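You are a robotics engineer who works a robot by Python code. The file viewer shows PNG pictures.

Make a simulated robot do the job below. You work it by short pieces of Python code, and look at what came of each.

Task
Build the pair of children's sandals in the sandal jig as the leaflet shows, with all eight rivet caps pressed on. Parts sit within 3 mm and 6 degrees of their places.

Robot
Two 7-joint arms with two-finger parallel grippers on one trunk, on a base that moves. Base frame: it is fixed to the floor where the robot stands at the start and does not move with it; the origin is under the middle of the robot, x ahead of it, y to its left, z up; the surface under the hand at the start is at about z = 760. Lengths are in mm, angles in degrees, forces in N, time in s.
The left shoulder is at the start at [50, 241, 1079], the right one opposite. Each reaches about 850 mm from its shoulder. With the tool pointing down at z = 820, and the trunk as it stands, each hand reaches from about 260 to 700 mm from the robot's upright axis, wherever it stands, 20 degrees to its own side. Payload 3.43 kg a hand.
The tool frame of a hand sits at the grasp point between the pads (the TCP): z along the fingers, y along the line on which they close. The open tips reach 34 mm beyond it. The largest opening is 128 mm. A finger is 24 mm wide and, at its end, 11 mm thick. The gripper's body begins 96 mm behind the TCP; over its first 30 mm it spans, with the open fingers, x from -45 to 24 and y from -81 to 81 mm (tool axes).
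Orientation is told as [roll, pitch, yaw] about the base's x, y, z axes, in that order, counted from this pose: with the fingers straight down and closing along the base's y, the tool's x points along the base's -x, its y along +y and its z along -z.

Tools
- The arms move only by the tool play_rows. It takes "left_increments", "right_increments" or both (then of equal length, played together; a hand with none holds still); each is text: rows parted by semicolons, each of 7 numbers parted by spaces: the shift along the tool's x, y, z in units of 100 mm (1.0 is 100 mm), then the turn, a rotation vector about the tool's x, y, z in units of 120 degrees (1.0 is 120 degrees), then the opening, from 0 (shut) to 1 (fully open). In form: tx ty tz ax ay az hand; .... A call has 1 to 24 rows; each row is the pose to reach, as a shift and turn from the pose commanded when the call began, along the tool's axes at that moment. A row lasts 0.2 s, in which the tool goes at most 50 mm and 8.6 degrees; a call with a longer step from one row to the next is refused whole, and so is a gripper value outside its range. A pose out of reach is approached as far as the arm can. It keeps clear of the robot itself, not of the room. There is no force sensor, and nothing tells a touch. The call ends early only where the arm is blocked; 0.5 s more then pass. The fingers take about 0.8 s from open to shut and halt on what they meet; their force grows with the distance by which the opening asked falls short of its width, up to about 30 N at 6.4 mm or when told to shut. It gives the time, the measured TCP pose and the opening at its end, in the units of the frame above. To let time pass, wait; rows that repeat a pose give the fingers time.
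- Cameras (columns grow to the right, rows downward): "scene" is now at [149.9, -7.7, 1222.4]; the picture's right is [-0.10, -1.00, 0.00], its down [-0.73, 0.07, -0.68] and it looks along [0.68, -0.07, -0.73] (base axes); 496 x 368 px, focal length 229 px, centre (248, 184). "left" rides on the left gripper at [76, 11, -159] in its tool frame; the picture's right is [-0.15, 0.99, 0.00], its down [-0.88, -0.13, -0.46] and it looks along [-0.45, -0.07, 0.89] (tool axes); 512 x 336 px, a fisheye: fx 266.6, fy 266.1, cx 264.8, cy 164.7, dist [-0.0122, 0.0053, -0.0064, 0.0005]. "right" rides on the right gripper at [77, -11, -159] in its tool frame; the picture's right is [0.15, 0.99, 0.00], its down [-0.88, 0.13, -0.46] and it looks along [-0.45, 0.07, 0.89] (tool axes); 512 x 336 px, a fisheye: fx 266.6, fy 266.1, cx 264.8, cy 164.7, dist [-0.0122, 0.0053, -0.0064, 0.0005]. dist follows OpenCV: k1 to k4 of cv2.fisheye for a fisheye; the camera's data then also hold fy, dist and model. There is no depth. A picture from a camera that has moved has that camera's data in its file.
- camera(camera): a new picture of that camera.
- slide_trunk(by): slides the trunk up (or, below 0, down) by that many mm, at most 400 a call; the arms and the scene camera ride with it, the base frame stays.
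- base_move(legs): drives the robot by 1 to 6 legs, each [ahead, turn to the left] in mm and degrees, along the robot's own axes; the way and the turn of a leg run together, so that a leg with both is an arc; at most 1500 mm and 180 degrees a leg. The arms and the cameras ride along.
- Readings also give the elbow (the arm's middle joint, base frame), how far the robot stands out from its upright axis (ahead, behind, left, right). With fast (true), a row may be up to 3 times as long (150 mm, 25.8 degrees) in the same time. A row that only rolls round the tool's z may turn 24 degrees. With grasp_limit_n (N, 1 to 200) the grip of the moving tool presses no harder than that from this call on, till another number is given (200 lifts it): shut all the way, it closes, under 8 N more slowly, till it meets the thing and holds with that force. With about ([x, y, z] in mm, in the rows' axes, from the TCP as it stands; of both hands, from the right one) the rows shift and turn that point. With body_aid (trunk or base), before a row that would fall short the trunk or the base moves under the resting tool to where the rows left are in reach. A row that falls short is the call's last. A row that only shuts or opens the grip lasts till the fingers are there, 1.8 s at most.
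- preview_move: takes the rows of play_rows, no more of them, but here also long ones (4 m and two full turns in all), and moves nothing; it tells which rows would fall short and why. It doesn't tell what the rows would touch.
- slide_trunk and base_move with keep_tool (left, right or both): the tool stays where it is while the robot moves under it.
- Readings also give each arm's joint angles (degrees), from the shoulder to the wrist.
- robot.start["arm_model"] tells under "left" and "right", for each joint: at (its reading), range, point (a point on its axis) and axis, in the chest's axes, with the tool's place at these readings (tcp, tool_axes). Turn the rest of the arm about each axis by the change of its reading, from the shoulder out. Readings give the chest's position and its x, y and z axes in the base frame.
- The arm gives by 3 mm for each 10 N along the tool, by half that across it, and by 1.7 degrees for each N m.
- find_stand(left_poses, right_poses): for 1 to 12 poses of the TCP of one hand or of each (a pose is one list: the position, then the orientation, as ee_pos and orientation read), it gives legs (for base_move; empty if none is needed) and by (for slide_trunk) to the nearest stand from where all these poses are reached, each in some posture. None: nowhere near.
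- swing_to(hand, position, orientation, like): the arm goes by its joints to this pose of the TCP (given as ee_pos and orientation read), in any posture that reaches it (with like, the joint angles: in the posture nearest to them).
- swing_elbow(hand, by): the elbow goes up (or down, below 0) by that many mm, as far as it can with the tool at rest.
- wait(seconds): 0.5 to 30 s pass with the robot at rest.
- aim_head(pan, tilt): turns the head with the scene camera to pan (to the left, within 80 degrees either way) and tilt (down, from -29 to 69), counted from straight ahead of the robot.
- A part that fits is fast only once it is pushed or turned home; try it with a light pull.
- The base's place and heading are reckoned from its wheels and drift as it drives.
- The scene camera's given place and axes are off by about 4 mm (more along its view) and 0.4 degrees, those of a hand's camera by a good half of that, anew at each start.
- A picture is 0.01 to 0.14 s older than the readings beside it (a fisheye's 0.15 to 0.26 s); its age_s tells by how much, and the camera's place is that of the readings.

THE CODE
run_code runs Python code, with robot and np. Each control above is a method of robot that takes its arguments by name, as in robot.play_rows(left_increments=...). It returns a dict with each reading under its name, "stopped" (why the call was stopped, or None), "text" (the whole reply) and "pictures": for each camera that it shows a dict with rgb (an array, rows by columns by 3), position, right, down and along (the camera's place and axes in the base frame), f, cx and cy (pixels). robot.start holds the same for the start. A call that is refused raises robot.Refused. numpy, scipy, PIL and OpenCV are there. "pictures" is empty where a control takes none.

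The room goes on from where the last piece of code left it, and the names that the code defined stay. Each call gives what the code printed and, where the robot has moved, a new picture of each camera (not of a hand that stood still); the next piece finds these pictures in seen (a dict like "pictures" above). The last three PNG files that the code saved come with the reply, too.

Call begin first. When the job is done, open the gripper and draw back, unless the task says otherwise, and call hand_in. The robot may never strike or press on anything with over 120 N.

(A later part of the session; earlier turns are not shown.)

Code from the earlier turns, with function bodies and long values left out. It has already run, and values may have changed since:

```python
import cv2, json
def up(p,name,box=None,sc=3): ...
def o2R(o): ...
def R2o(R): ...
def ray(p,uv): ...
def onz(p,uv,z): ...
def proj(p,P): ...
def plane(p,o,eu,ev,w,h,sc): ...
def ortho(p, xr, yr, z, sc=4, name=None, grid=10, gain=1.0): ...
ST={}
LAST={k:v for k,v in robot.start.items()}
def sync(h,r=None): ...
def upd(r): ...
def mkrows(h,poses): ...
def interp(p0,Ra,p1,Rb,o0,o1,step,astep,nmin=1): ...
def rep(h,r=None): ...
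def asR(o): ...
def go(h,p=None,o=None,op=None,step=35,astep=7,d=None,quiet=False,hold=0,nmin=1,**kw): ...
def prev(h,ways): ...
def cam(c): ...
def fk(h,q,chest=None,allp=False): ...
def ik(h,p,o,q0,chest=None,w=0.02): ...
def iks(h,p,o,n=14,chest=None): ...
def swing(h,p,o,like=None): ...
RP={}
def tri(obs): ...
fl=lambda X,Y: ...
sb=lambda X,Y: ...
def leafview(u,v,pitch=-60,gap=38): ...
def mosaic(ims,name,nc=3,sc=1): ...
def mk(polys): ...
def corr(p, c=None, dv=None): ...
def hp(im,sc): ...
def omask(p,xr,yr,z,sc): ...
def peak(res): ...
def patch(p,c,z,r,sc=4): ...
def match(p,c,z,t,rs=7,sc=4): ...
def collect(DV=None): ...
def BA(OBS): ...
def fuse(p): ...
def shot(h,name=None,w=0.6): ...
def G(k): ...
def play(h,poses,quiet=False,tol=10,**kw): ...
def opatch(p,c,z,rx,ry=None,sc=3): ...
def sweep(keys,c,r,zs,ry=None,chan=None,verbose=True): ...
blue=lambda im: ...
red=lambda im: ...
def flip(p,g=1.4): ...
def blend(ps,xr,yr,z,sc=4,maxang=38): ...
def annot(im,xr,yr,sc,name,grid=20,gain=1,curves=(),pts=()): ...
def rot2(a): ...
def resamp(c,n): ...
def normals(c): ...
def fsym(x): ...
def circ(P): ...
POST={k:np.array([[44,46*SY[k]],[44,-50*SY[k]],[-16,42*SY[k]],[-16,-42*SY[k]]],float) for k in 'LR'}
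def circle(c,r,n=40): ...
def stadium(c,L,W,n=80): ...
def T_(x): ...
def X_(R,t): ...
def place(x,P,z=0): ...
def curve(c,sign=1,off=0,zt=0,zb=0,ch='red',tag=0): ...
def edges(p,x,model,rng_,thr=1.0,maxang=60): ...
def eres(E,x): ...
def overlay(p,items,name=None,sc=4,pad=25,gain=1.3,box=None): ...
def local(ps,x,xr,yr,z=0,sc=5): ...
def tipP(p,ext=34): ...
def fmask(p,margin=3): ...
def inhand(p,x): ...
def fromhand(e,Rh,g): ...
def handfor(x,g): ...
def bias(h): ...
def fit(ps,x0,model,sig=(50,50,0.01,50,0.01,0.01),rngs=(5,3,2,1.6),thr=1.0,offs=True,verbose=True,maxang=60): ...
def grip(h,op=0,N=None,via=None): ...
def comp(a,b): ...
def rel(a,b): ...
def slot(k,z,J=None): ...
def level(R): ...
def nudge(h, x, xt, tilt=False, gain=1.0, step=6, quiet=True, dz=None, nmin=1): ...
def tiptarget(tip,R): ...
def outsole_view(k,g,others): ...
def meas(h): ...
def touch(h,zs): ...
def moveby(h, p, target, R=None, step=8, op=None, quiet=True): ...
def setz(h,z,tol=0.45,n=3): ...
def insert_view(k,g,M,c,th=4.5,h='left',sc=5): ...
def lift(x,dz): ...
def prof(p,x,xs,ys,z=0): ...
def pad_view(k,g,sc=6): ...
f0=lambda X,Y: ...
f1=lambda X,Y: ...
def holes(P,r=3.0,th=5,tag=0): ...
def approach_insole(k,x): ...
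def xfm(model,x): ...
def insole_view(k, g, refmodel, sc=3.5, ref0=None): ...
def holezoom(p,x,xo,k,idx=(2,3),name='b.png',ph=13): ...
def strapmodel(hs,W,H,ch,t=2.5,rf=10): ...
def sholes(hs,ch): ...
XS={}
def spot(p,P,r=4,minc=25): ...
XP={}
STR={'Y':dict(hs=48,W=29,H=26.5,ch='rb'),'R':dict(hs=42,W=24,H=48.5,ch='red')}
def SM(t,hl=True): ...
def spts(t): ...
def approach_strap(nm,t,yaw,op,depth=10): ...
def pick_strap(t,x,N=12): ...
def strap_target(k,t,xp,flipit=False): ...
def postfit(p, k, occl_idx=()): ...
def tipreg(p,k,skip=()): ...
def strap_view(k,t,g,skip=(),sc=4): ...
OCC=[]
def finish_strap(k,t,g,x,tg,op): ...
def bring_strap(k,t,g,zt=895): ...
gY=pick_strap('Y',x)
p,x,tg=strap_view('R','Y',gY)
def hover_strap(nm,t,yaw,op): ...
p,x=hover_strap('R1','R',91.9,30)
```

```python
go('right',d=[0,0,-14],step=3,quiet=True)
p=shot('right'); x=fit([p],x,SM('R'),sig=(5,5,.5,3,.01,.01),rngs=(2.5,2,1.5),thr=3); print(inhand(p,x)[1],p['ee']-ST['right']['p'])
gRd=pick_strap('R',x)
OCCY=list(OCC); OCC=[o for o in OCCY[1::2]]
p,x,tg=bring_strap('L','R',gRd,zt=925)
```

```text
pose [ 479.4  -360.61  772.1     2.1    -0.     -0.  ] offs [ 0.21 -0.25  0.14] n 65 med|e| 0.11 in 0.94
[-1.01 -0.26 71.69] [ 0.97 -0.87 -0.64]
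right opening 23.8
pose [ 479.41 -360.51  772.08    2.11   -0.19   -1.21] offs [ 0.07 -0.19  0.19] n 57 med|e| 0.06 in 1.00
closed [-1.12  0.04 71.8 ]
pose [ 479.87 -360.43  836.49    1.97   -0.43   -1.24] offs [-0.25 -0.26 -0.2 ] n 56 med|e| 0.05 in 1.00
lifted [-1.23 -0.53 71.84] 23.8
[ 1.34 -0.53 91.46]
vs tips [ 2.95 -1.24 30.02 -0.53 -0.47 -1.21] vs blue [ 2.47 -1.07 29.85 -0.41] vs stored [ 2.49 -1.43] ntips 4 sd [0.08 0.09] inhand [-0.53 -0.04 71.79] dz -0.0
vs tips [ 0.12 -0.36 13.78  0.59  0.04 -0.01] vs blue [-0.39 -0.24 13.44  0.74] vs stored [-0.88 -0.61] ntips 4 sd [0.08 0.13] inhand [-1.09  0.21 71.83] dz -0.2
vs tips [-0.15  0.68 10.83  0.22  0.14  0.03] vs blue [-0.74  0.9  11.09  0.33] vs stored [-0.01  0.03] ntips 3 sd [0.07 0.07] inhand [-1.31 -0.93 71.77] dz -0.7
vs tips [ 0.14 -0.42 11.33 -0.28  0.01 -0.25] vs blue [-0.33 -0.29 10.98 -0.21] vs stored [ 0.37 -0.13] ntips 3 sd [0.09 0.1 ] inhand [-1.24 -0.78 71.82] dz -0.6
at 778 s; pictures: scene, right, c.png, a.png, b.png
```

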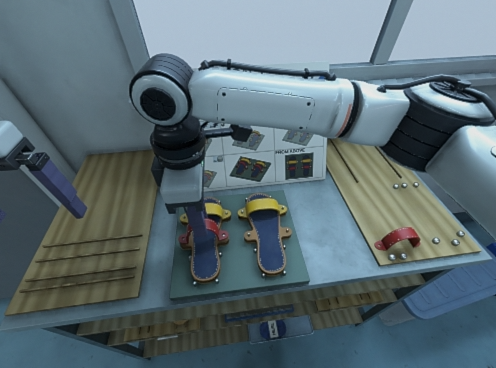

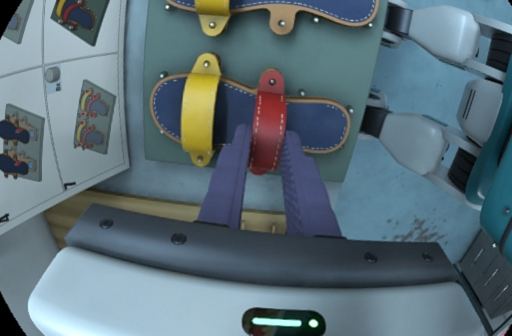

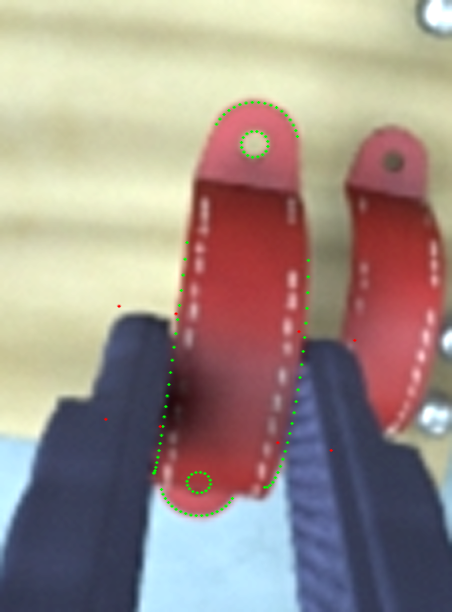

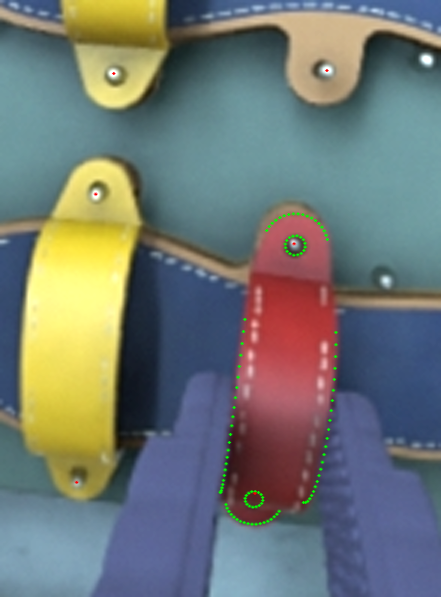

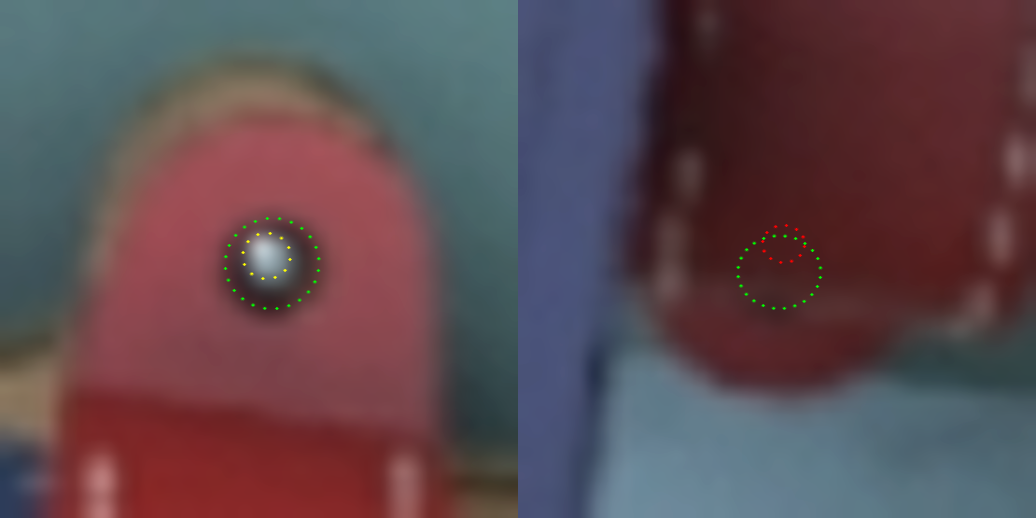

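```python
go('right',d=[0,0.1,-7],step=1.5,quiet=True)
p,x,tg=strap_view('L','R',gRd)
go('left',[480,260,900],[0,0,-60],quiet=True)
go('left',[478,235,860],[0,-20,-90])
pl=shot('left')
overlay(pl,[place(x,spts('R')),place(XP['L'],POST['L'])],'c.png',sc=6,pad=25,gain=1.4);
```

```text
vs tips [ 0.01  0.36  3.14 -0.43  0.35  0.  ] vs blue [-0.51  0.64  3.83 -0.43] vs stored [-0.16 -0.33] ntips 3 sd [0.16 0.05] inhand [-1.68 -0.61 71.71] dz -1.9
left pos [478.9 236.4 860. ] ori [0.0, -19.9, -89.8] open 127.7 err [0.9 1.4 0. ] J [97.3, 67.0, -100.8, 113.9, 105.3, -71.0, -46.2] elb [257.0, 517.7, 1105.9]
at 785 s; pictures: scene, right, left, a.png, b.png, c.png
```

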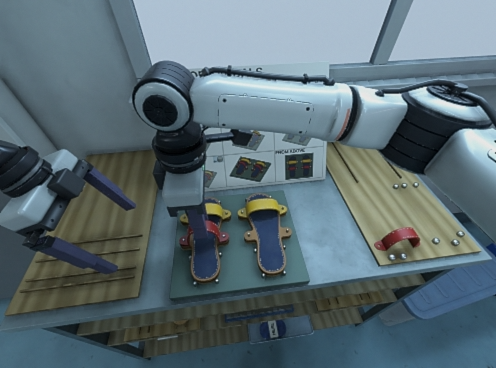

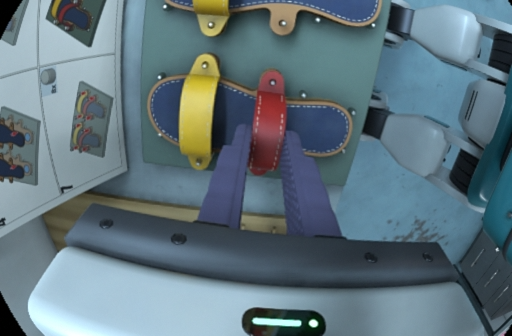

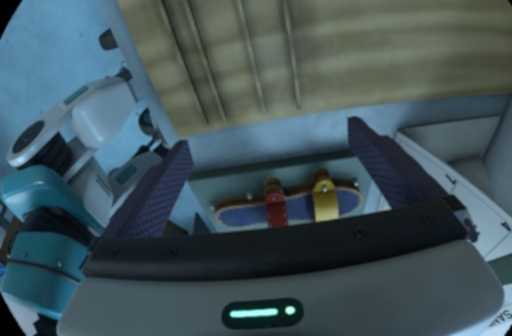

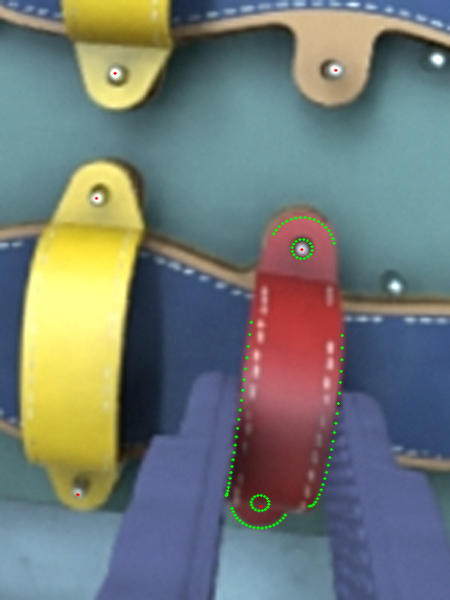

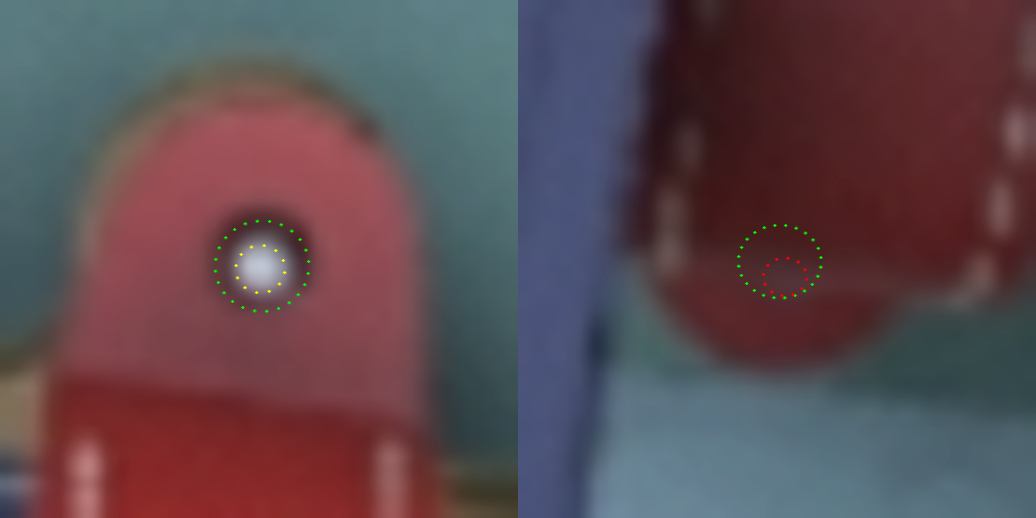

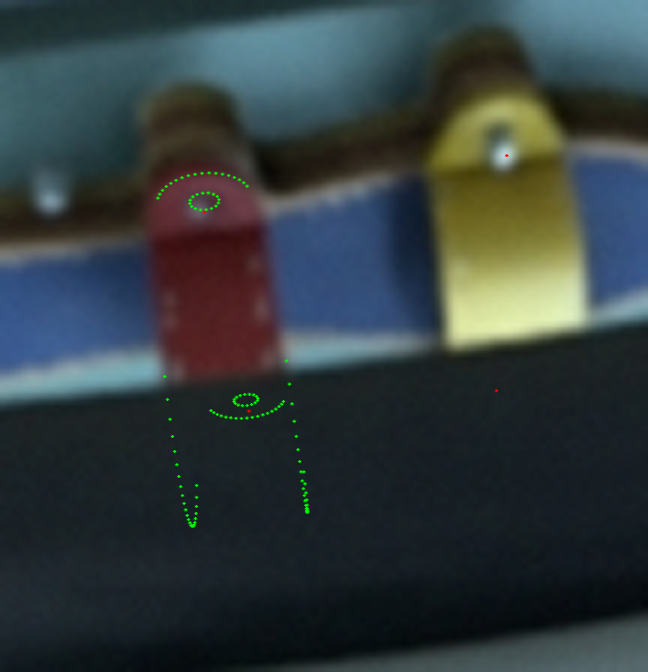

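```python
p,x,tg=strap_view('L','R',gRd)
finish_strap('L','R',gRd,x,tg,38)
go('left',[440,330,920],[0,0,-45],quiet=True)
go('right',[*ST['right']['p'][:2],925],quiet=True)
go('right',[450,-340,925],quiet=True)
p,x=hover_strap('R2','R',91,32)
go('right',d=[0,0,-14],step=3,quiet=True)
p=shot('right'); x=fit([p],x,SM('R'),sig=(5,5,.5,3,.01,.01),rngs=(2.5,2,1.5),thr=3); print(inhand(p,x)[1],p['ee']-ST['right']['p'])
gRd=pick_strap('R',x)
OCC=[o for o in OCC if abs(o[:,2].mean()-797)>3]
p,x,tg=bring_strap('R','R',gRd,zt=915)
```

```text
vs tips [ 0.46  0.29  3.18 -0.92  0.2  -0.26] vs blue [-0.08  0.51  3.81 -0.92] vs stored [ 0.08 -0.46] ntips 3 sd [0.17 0.06] inhand [-1.44 -0.56 71.76] dz -1.8
vs tips [ 0.39  0.6   0.08 -1.08 -0.01 -0.26] vs blue [-0.05  0.8   0.3  -1.05] vs stored [0.2  0.54] ntips 3 sd [0.13 0.08] inhand [-2.01 -0.51 71.79] dz -0.9
right opening 38.0
pose [474.12  67.03 796.76   1.29  -0.83  -0.3 ] offs [0.61 0.52 0.72] n 110 med|e| 0.26 in 0.91
released [-0.01 -0.49 -0.04 -0.04 -0.83 -0.3 ]
pose [ 436.71 -352.72  772.16    0.93   -0.     -0.  ] offs [-0.1  -0.33  0.81] n 96 med|e| 0.16 in 0.99
[-0.31  1.22 92.53]
pose [ 436.48 -353.59  771.98    1.23   -0.     -0.  ] offs [-0.11 -0.24  0.8 ] n 96 med|e| 0.15 in 0.99
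[-0.17  0.27 85.18]
pose [ 436.65 -352.64  771.85    1.02   -0.     -0.  ] offs [-0.17 -0.23  0.51] n 88 med|e| 0.12 in 0.99
[-0.39  0.27 71.9 ] [ 0.43 -0.15 -0.16]
right opening 23.7
pose [ 436.98 -352.52  771.78    0.91   -0.47   -0.89] offs [-0.02 -0.1   0.48] n 59 med|e| 0.08 in 1.00
closed [-0.56 -0.01 72.01]
pose [ 438.35 -352.16  835.33    0.97   -0.49   -1.  ] offs [-0.22 -0.1  -0.29] n 57 med|e| 0.05 in 1.00
lifted [-0.42  0.37 72.01] 23.7
[ 1.1  -0.39 91.63]
vs tips [ 2.88  0.07 30.34  0.82  0.04 -0.84] vs blue [ 2.41  0.75 29.9   0.96] vs stored [ 1.5  -0.37] ntips 2 sd [0.02 0.18] inhand [-0.68  0.71 71.98] dz 0.3
vs tips [ 0.32 -1.   13.46 -0.4  -0.53 -0.57] vs blue [-0.1  -0.41 12.96 -0.39] vs stored [-0.4 -0.1] ntips 2 sd [0.05 0.28] inhand [-0.78 -0.28 71.98] dz -0.2
vs tips [ 0.31 -0.35 11.06 -0.21 -0.49 -0.44] vs blue [-0.14  0.44 10.61 -0.23] vs stored [0.23 0.33] ntips 2 sd [0.16 0.07] inhand [-0.43 -0.04 71.98] dz -0.4
at 815 s; pictures: scene, right, left, c.png, a.png, b.png
```

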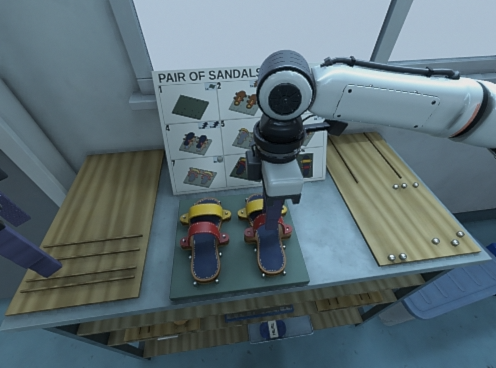

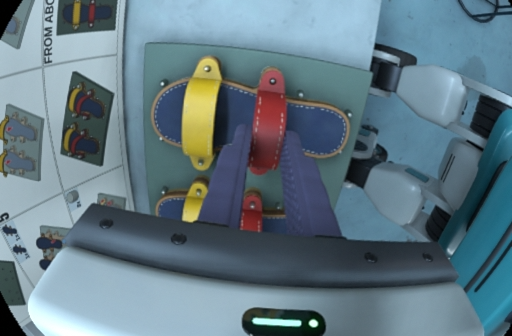

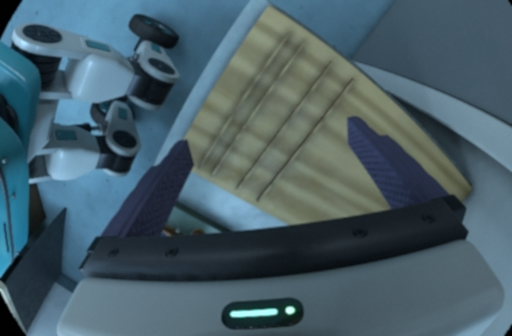

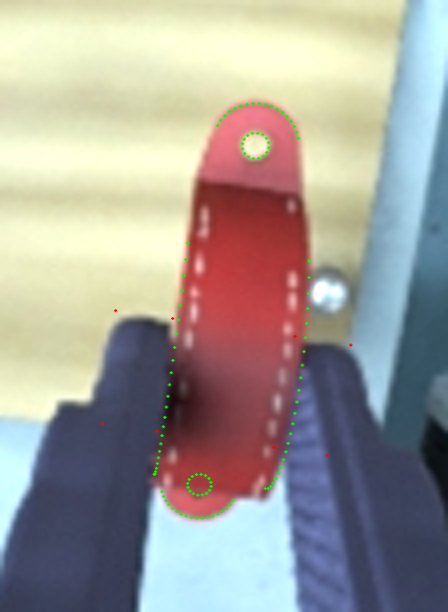

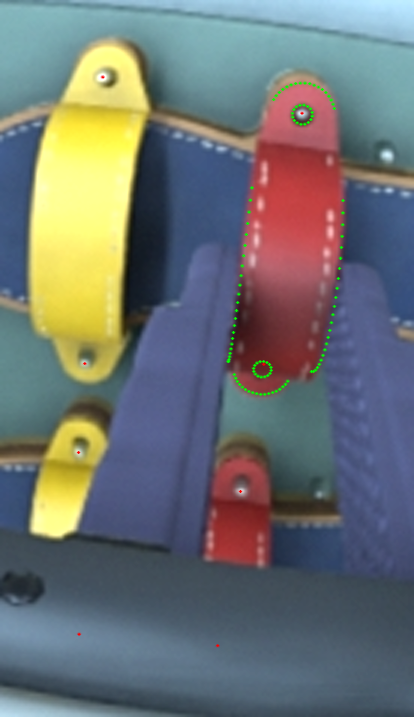

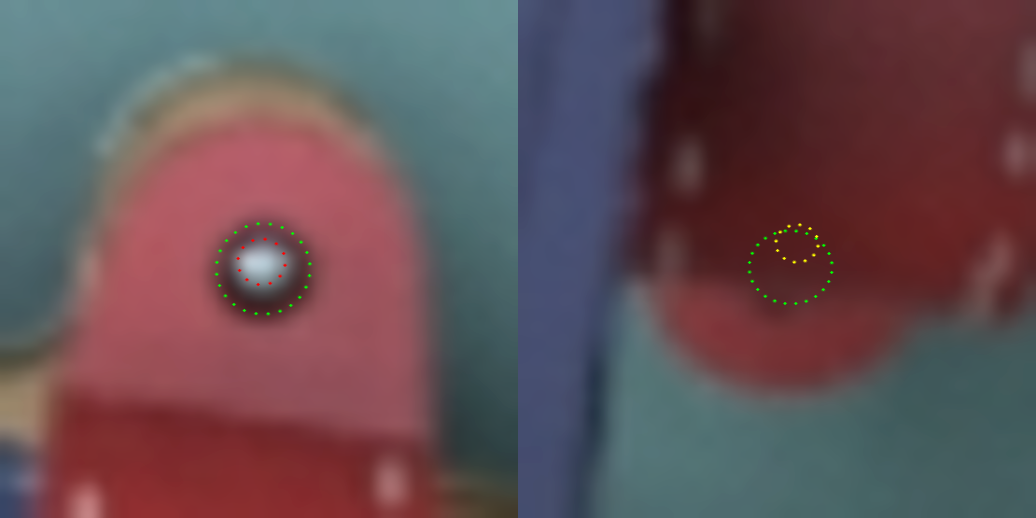

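```python
go('right',d=[-0.2,0,-7],step=1.5,quiet=True)
p,x,tg=strap_view('R','R',gRd)
```

```text
vs tips [ 0.23  0.45  3.61 -0.44 -0.36 -0.43] vs blue [-0.41  0.99  3.28 -0.24] vs stored [-0.64  0.29] ntips 2 sd [0.22 0.32] inhand [-1.07 -0.28 71.93] dz -0.9
at 816 s; pictures: scene, right, a.png, b.png
```

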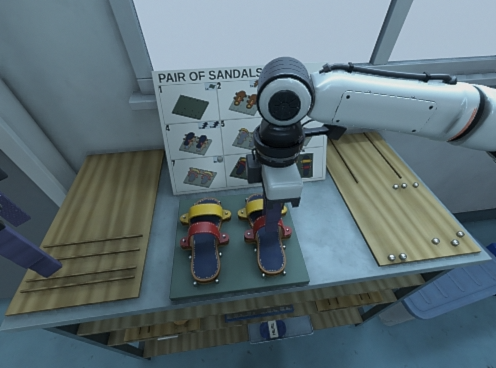

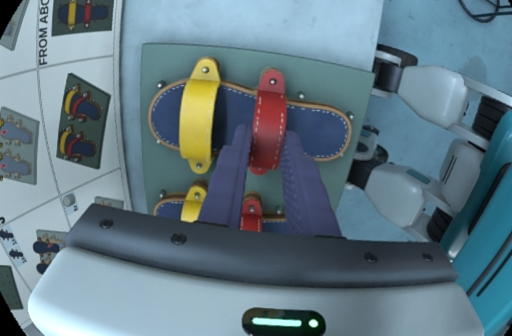

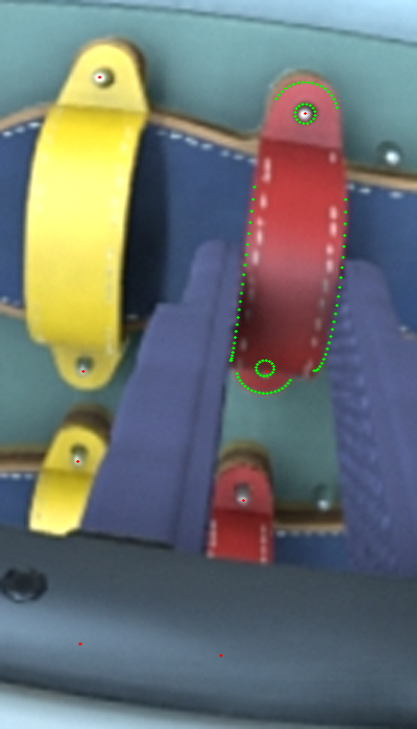

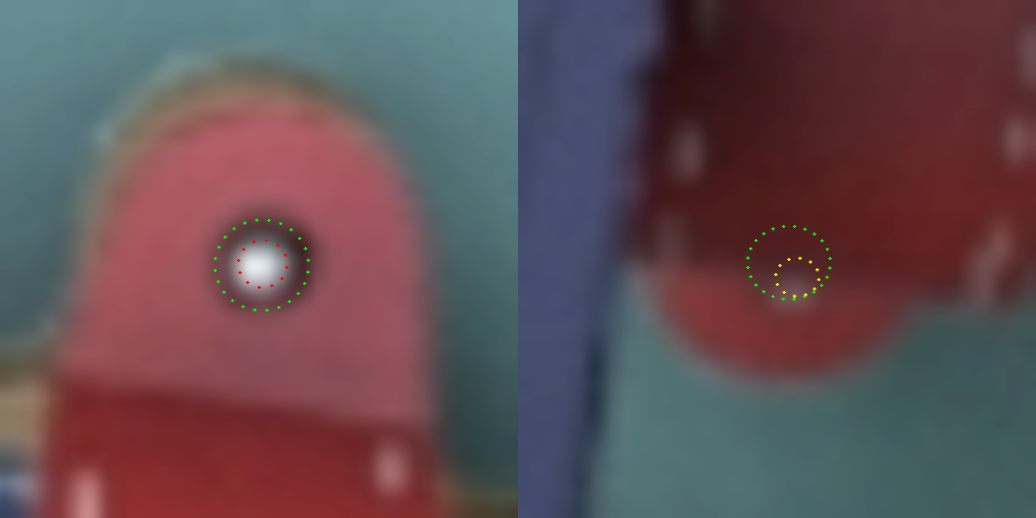

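```python
finish_strap('R','R',gRd,x,tg,38)
go('right',d=[0,0,20],quiet=True); go('right',op=128,quiet=True)
V=[([505,70,905],[0,0,90]),([505,180,905],[0,0,90]),([505,-30,905],[0,0,90]),([560,-66,905],[0,0,0]),([560,66,905],[0,0,0]),([560,0,905],[0,0,0])]
for i,(pp,oo) in enumerate(V):
    go('right',pp,oo,quiet=True); shot('right','ss%d'%i)
go('right',[520,0,905],[0,-25,0],quiet=True)
go('right',[520,-20,885],[0,-50,0],quiet=True); shot('right','ss6')
go('right',[520,-150,930],[0,-20,0],quiet=True)
V=[([460,-335,850],[0,0,0]),([470,-470,850],[0,0,0]),([630,-460,850],[0,0,0]),([598,-450,850],[0,0,90]),([430,-450,850],[0,0,90]),([420,-320,850],[0,0,90])]
go('right',[460,-335,920],[0,0,0],quiet=True)
for i,(pp,oo) in enumerate(V):
    go('right',pp,oo,quiet=True); shot('right','cp%d'%i)
mosaic([flip(RP['ss6'],1.15)[60:,40:470]],'a.png',nc=1,sc=3.6)
mosaic([RP['cp%d'%i]['rgb'][:240] for i in range(6)],'b.png',nc=2,sc=1.6)
annot(blend([G('ss%d'%i) for i in range(6)],(440,570),(-140,140),797,5,maxang=18),(440,570),(-140,140),5,'c.png',pts=np.concatenate([place(XP[k],POST[k]) for k in 'LR']));
```

```text
vs tips [ 0.06  0.74 -0.17 -0.48 -0.46 -0.37] vs blue [-0.56  1.43 -0.46 -0.35] vs stored [-0.49  0.85] ntips 2 sd [0.08 0.07] inhand [-1.38 -0.22 71.96] dz -0.3
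right opening 37.7
pose [475.88 -69.64 796.48   1.24  -1.23  -0.36] offs [0.57 0.57 0.45] n 107 med|e| 0.26 in 0.96
released [ 0.07 -0.5  -0.32 -0.36 -1.23 -0.36]
STOPPED None ["right hand out of reach, approached as far as the arm can: row 4 (row 4: the arm would meet the robot's body; short by 25.0 mm and 0.0 degrees)"]
right pos [507.4 155.  903.8] ori [0.1, 0.2, 90.0] open 127.8 err [  2.4 -25.   -1.2] J [93.6, -17.9, -84.0, 56.5, 90.2, -96.1, -15.4] elb [409.2, -128.1, 1111.4]
Traceback (most recent call last):
  File "code91", line 6, in <module>
    go('right',pp,oo,quiet=True); shot('right','ss%d'%i)
    ~~^^^^^^^^^^^^^^^^^^^^^^^^^^
  File "code3", line 47, in go
    return play(h,ps,quiet=quiet,**kw)
  File "code21", line 12, in play
    print('STOPPED',r['stopped'],[l for l in r['text'].split('\n') if 'reach' in l or 'short' in l or 'block' in l]); rep(h); sync(h); raise RuntimeError('stopped')
                                                                                                                                       ^^^^^^^^^^^^^^^^^^^^^^^^^^^^^
RuntimeError: stopped
at 828 s; pictures: scene, right, a.png, b.png, c.png
```

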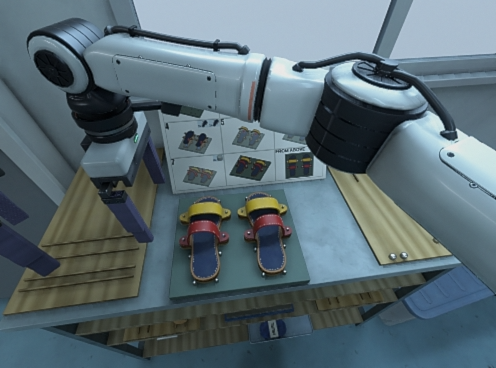

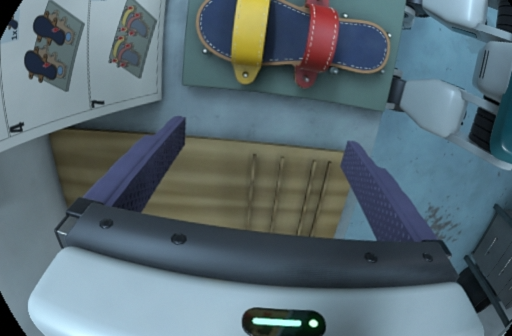

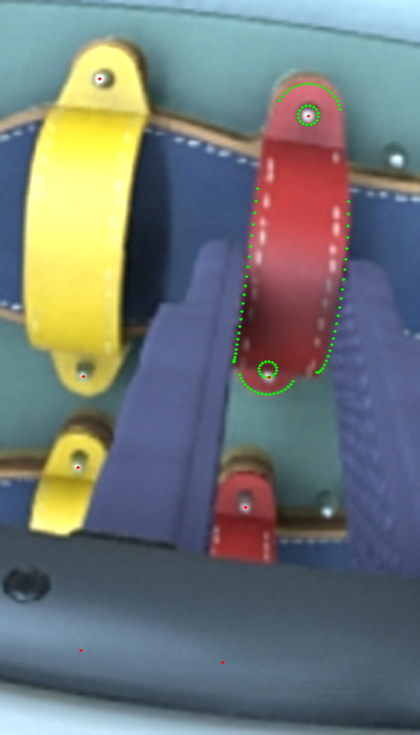

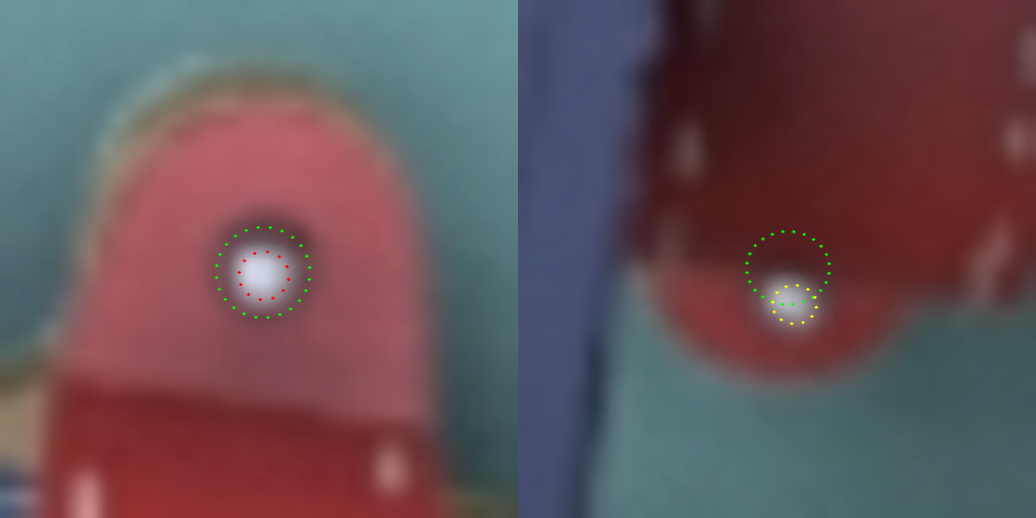

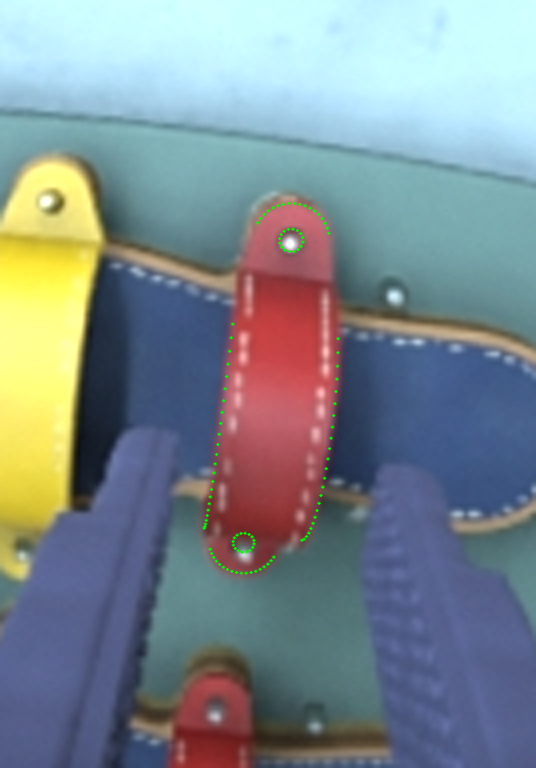

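```python
shot('right','ss1')
V=[([505,-30,905],[0,0,90]),([560,-66,905],[0,0,0]),([560,66,905],[0,0,0]),([560,0,905],[0,0,0])]
for i,(pp,oo) in enumerate(V):
    go('right',pp,oo,quiet=True); shot('right','ss%d'%(i+2))
go('right',[520,0,905],[0,-25,0],quiet=True)
go('right',[520,-10,895],[0,-48,0],quiet=True); shot('right','ss6')
go('right',[520,-150,930],[0,-20,0],quiet=True)
V=[([460,-335,850],[0,0,0]),([470,-470,850],[0,0,0]),([630,-460,850],[0,0,0]),([598,-450,850],[0,0,90]),([430,-450,850],[0,0,90]),([420,-320,850],[0,0,90])]
go('right',[460,-335,920],[0,0,0],quiet=True)
for i,(pp,oo) in enumerate(V):
    go('right',pp,oo,quiet=True); shot('right','cp%d'%i)
mosaic([flip(RP['ss6'],1.15)[60:,40:470]],'a.png',nc=1,sc=3.6)
mosaic([RP['cp%d'%i]['rgb'][:240] for i in range(6)],'b.png',nc=2,sc=1.6)
annot(blend([G('ss%d'%i) for i in range(6)],(440,570),(-140,140),797,5,maxang=18),(440,570),(-140,140),5,'c.png',pts=np.concatenate([place(XP[k],POST[k]) for k in 'LR']));
```

```text
at 856 s; pictures: scene, right, a.png, b.png, c.png
```

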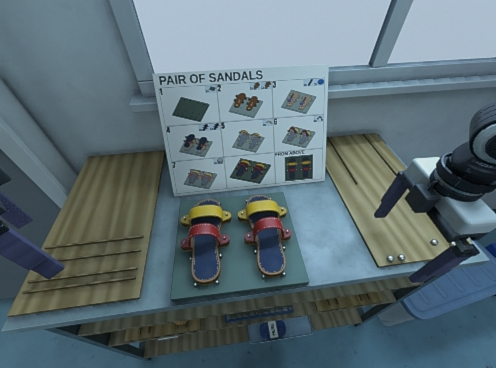

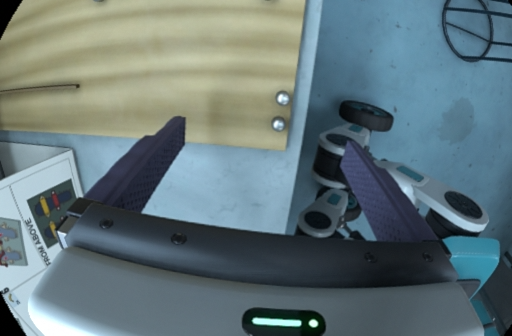

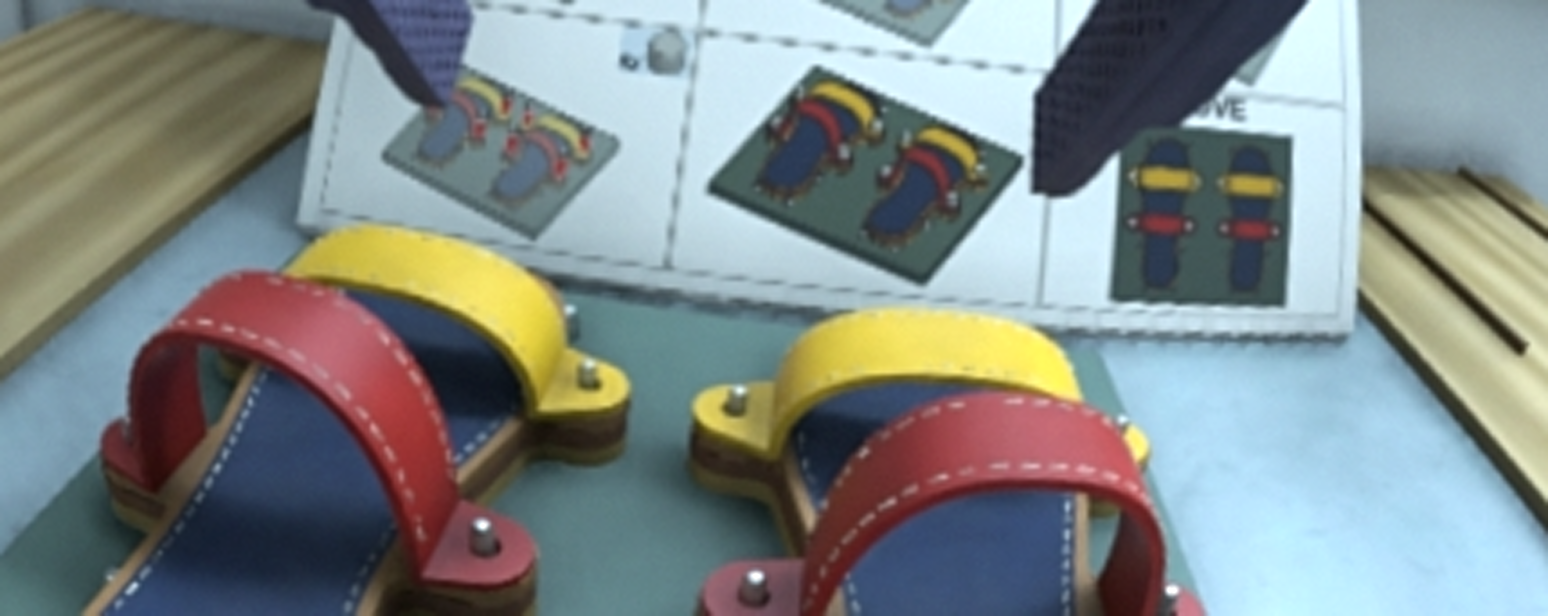

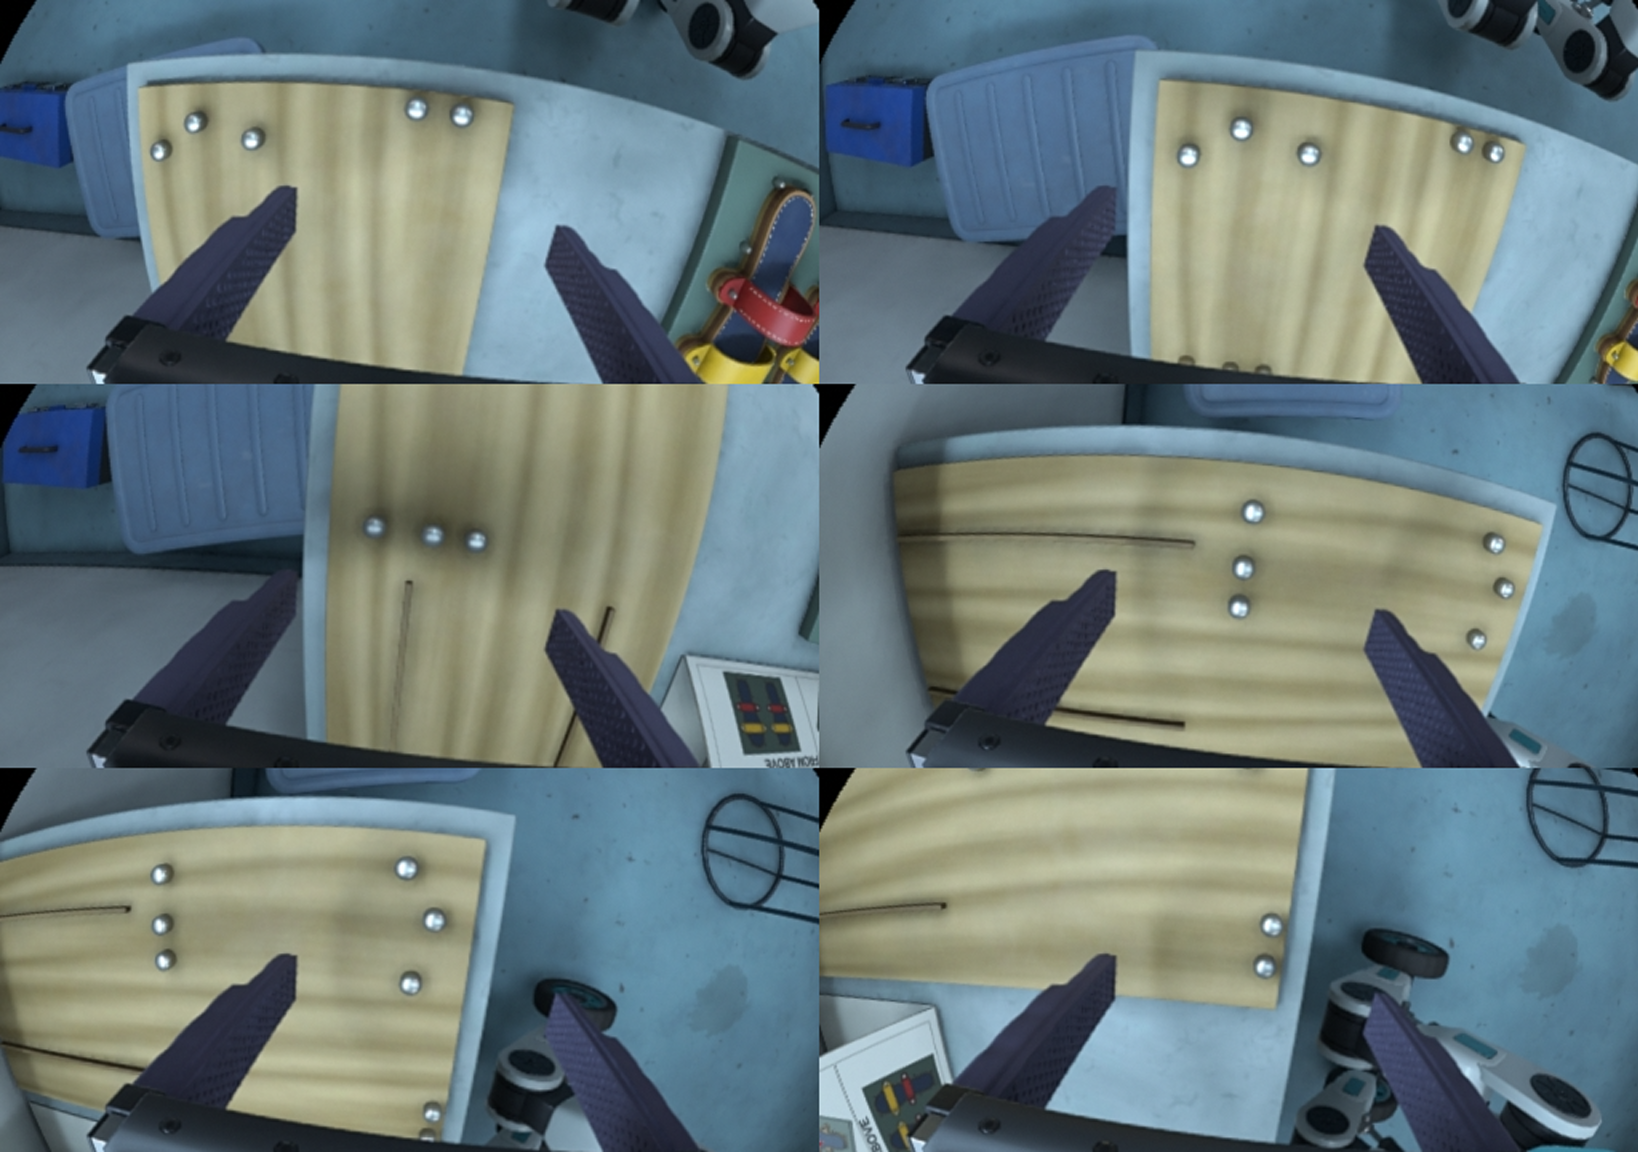

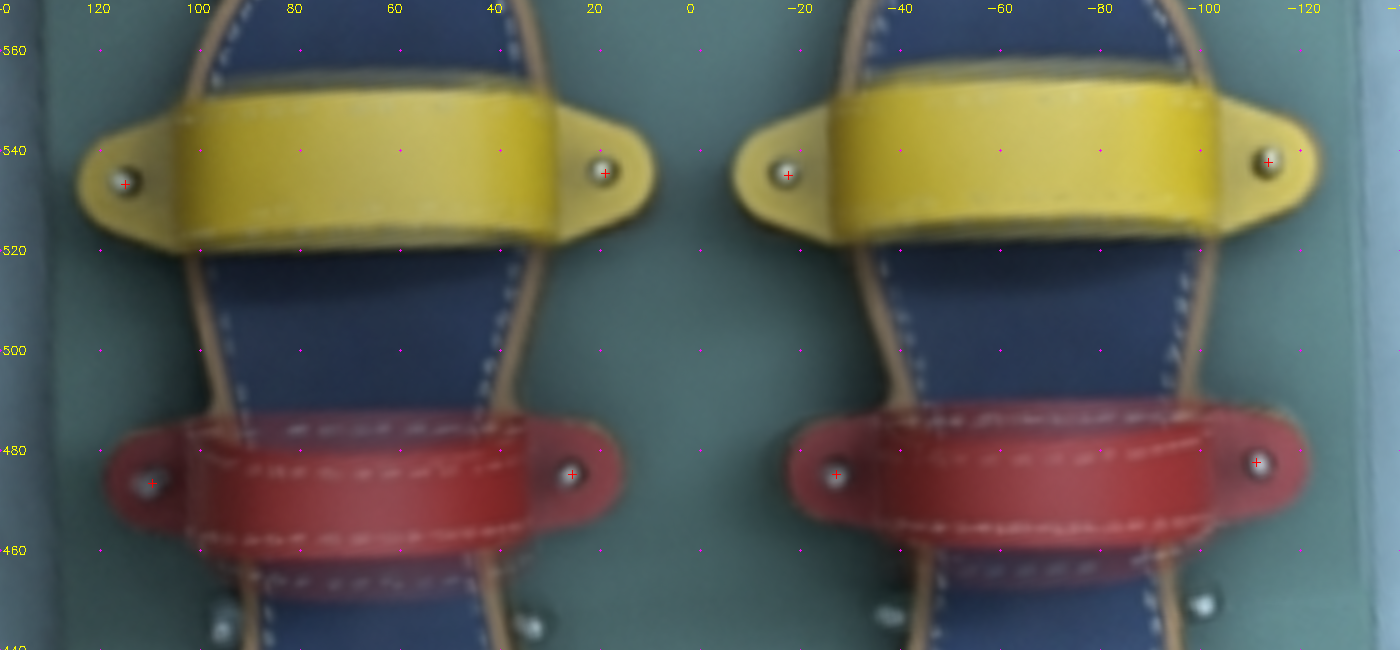

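```python
CAPS0=[(407,-322),(407,-347),(434.5,-439),(426,-479),(445.5,-506),(598.5,-436),(599,-460),(598,-493)]
def CM(r=6.3,h=9.0): return [curve(circle([0,0],r,40),1,0,h,0,'blue')]
PC=[G('cp%d'%i) for i in range(6)]
XC=[]
for c in CAPS0:
    XC.append(fit(PC,[c[0],c[1],769.6,0],CM(),sig=(5,5,.01,.01,.01,.01),rngs=(3,2,1.5),thr=2,maxang=30))
ims=[]
for v,j in (('or0',2),('or0',1),('or1',5),('or1',6)):
    p=G(v); x=fit([p],XC[j],CM(),sig=(5,5,.01,.01,.01,.01),rngs=(3,2,1.5),thr=2,maxang=80)
    c=proj(p,place(x,[[0,0]],5))[0]
    ims.append(overlay(p,[place(x,circle([0,0],6.3,30),z) for z in (0,9)]+[place(x,circle([0,0],3,16),11)],sc=12,box=(int(c[0])-17,max(0,int(c[1])-17),int(c[0])+17,max(0,int(c[1])-17)+34),gain=1.1)[::-1,::-1])
mosaic(ims,'a.png',nc=4)
```

```text
pose [ 406.86 -321.72  769.6    -0.      0.      0.  ] offs [-0.42] n 70 med|e| 0.19 in 0.79
pose [ 407.17 -346.62  769.6    -0.      0.      0.  ] offs [-0.31] n 74 med|e| 0.24 in 0.92
pose [ 434.74 -438.62  769.6     0.      0.      0.  ] offs [-0.8] n 89 med|e| 0.25 in 0.91
pose [ 426.46 -478.24  769.6    -0.      0.      0.  ] offs [-0.34] n 80 med|e| 0.14 in 0.95
pose [ 445.91 -505.31  769.6    -0.     -0.     -0.  ] offs [-0.46] n 80 med|e| 0.21 in 0.95
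pose [ 598.62 -436.56  769.6    -0.      0.     -0.  ] offs [-0.56] n 70 med|e| 0.16 in 0.93
pose [ 599.43 -460.84  769.6    -0.      0.     -0.  ] offs [-0.29] n 70 med|e| 0.20 in 0.91
pose [ 599.   -493.27  769.6    -0.      0.      0.  ] offs [-0.42] n 75 med|e| 0.23 in 0.95
pose [ 433.99 -438.9   769.6     0.      0.      0.  ] offs [-0.56] n 20 med|e| 0.04 in 1.00
pose [ 406.46 -346.88  769.6     0.      0.      0.  ] offs [-0.59] n 24 med|e| 0.15 in 1.00
pose [ 596.67 -436.5   769.6    -0.      0.     -0.  ] offs [-0.69] n 17 med|e| 0.10 in 1.00
pose [ 597.27 -460.02  769.6     0.      0.     -0.  ] offs [-0.71] n 20 med|e| 0.10 in 1.00
at 856 s; pictures: a.png
```

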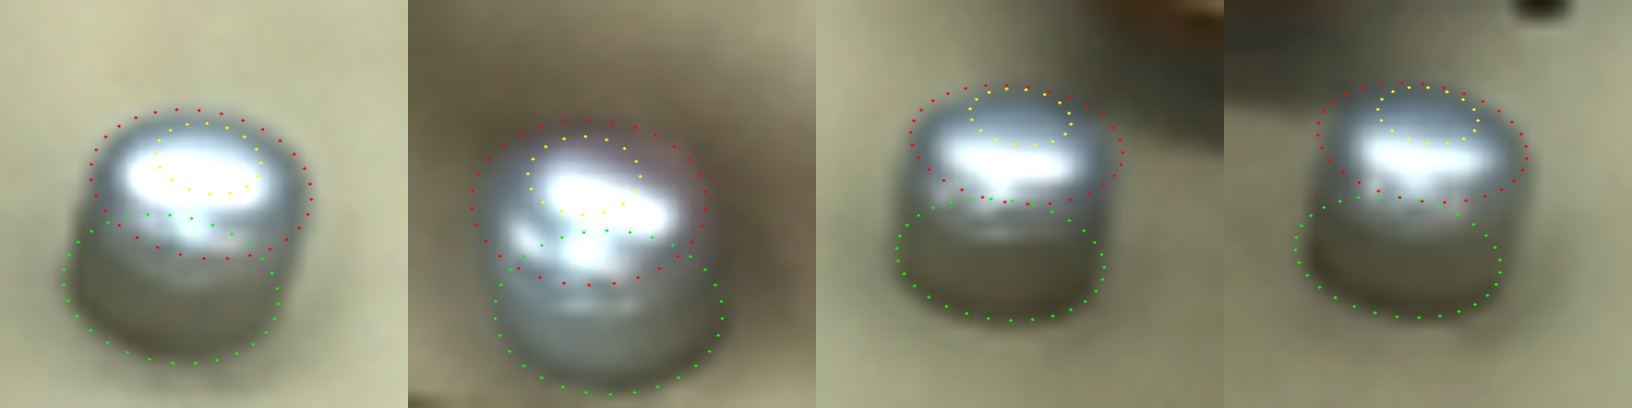

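```python
def camT(p): return np.c_[p['right'],p['down'],p['along']],p['position']
def incam(p,P): M,c=camT(p); return M.T@(np.array(P[:3])-c)
def fromcam(p,v): M,c=camT(p); return M@v+c
CR=6.2; CHH=8.6
def capfit(p,P,sig=3,rngs=(3,2,1.5),verbose=False):
    return fit([p],[*P[:3],0],[curve(circle([0,0],CR,48),1,0,CHH,0,'blue')],sig=(sig,sig,.01,.01,.01,.01),rngs=rngs,thr=2,verbose=verbose)[:3]
def capzoom(p,P,extra=(),sc=14,r=22):
    c=proj(p,np.array(P)+[0,0,4])[0]
    return overlay(p,[np.c_[circle(P[:2],CR,30),np.full(30,P[2]+z)] for z in (0,CHH)]+list(extra),sc=sc,box=(int(c[0])-r,int(c[1])-r,int(c[0])+r,int(c[1])+r),gain=1.15)
FY=0.25
def cap_pick(j,s,yaw=91.4):
    P=np.array(XC[j][:3]); R=o2R([0,0,yaw]); off=R@np.array([5.5*s,FY,0])
    go('right',[*(P-off)[:2],max(880,ST['right']['p'][2])],R,op=24,quiet=True)
    go('right',[*(P-off)[:2],824],step=15,quiet=True)
    p=shot('right'); P=capfit(p,P)
    moveby('right',p,[*(P-off)[:2],805.8],step=6)
    p=setz('right',805.8,tol=0.6,n=2); P=capfit(p,P); g=o2R(p['eo']).T@(P-p['ee']); print('open',g)
    if abs(g[1]-FY)>1.0 or abs(g[0]-5.5*s)>1.0:
        moveby('right',p,[*(P-off)[:2],805.8],step=3); p=shot('right'); P=capfit(p,P); g=o2R(p['eo']).T@(P-p['ee']); print('open',g)
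    z1=capzoom(p,P)
    grip('right',0,200)
    p2=shot('right'); R2=o2R(p2['eo']); P2=fromcam(p2,incam(p,P)); P2=P2+R2[:,1]*(FY-g[1]); P2[2]=769.6
    z2=capzoom(p2,P2); v=incam(p2,P2)
    go('right',d=[0,0,15],step=6,quiet=True)
    p3=shot('right'); z3=capzoom(p3,fromcam(p3,v)); print('opening',LAST['right_opening'],'z at grip',p2['ee'][2])
    mosaic([z1,z2,z3],'a.png')
    assert 9<LAST['right_opening']<14
    return v,p2
vC,pC=cap_pick(2,-1)
```

```text
z 806.1831300088355
open [-5.35 -0.58 36.6 ]
right opening 11.4
opening 11.4 z at grip 806.1831300088355
at 865 s; pictures: scene, right, a.png
```

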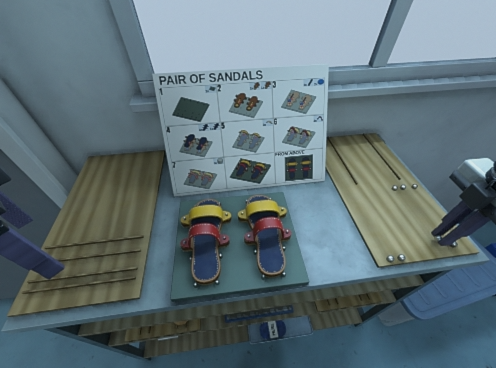

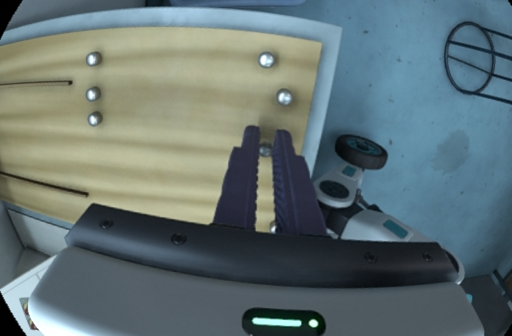

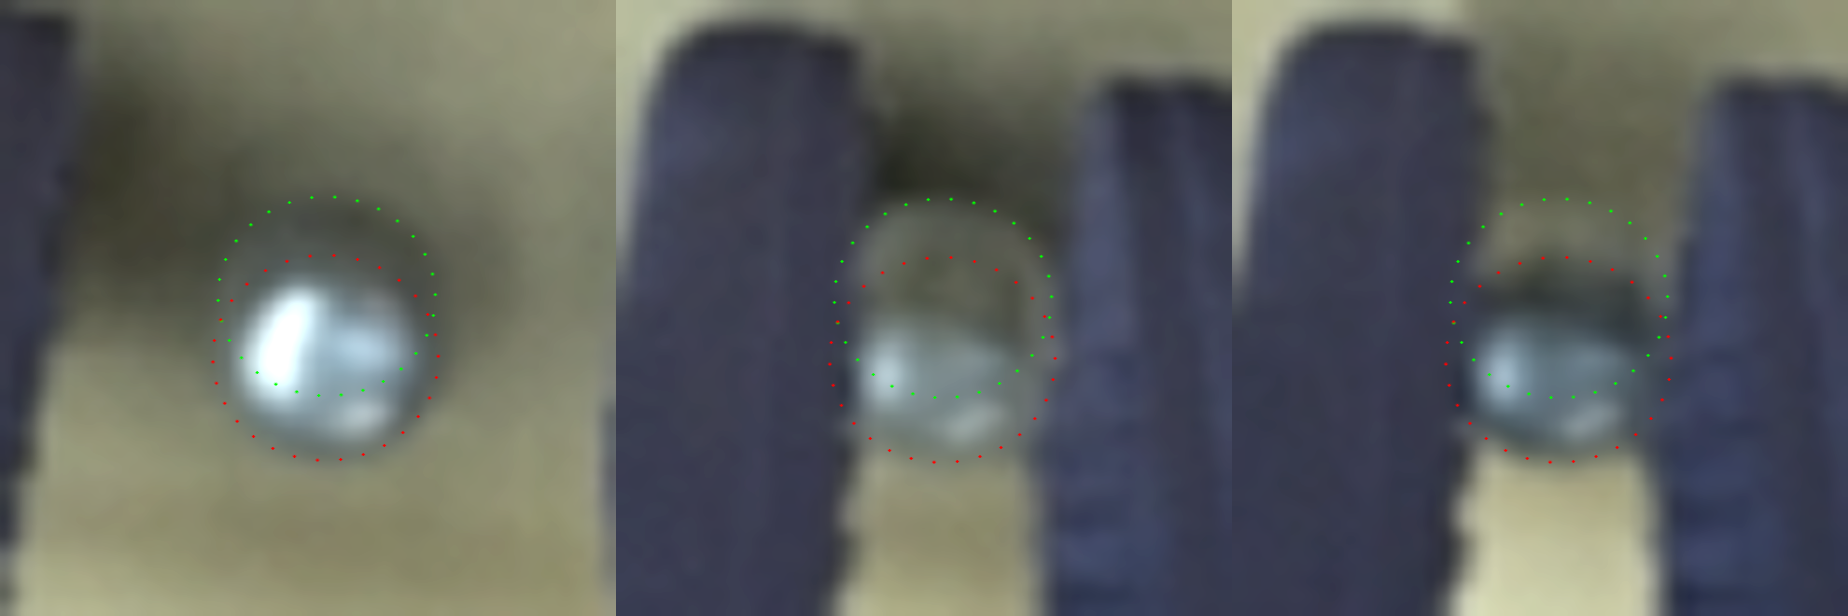

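```python
p=shot('right'); R=o2R(p['eo'])
def toolgrid(p,z,xr,yr,sc):
    R=o2R(p['eo']); return plane(p,p['ee']+R@[xr[1],yr[0],z],R[:,1],-R[:,0],yr[1]-yr[0],xr[1]-xr[0],sc)
ims=[]
for q,z in ((p,34),(pC,34),(pC,36.5),(p,28.5)):
    im=np.clip(toolgrid(q,z,(-16,18),(-12,12),18)*1.5,0,255).astype(np.uint8).copy()
    for y in range(-10,11,2): cv2.line(im,(int((y+12)*18),0),(int((y+12)*18),10 if y else 700),(255,255,0),1)
    for x in range(-15,16,5): cv2.line(im,(0,int((18-x)*18)),(10,int((18-x)*18)),(255,255,0),1)
    c=o2R(q['eo']).T@(fromcam(q,vC)-q['ee']); print(c)
    cv2.circle(im,(int((c[1]+12)*18),int((18-c[0])*18)),int(6.2*18),(0,255,0),1)
    ims.append(im)
mosaic(ims,'a.png',nc=4)
```

```text
[-5.21  0.19 36.66]
[-5.35  0.25 36.6 ]
[-5.35  0.25 36.6 ]
[-5.21  0.19 36.66]
at 865 s; pictures: scene, a.png
```

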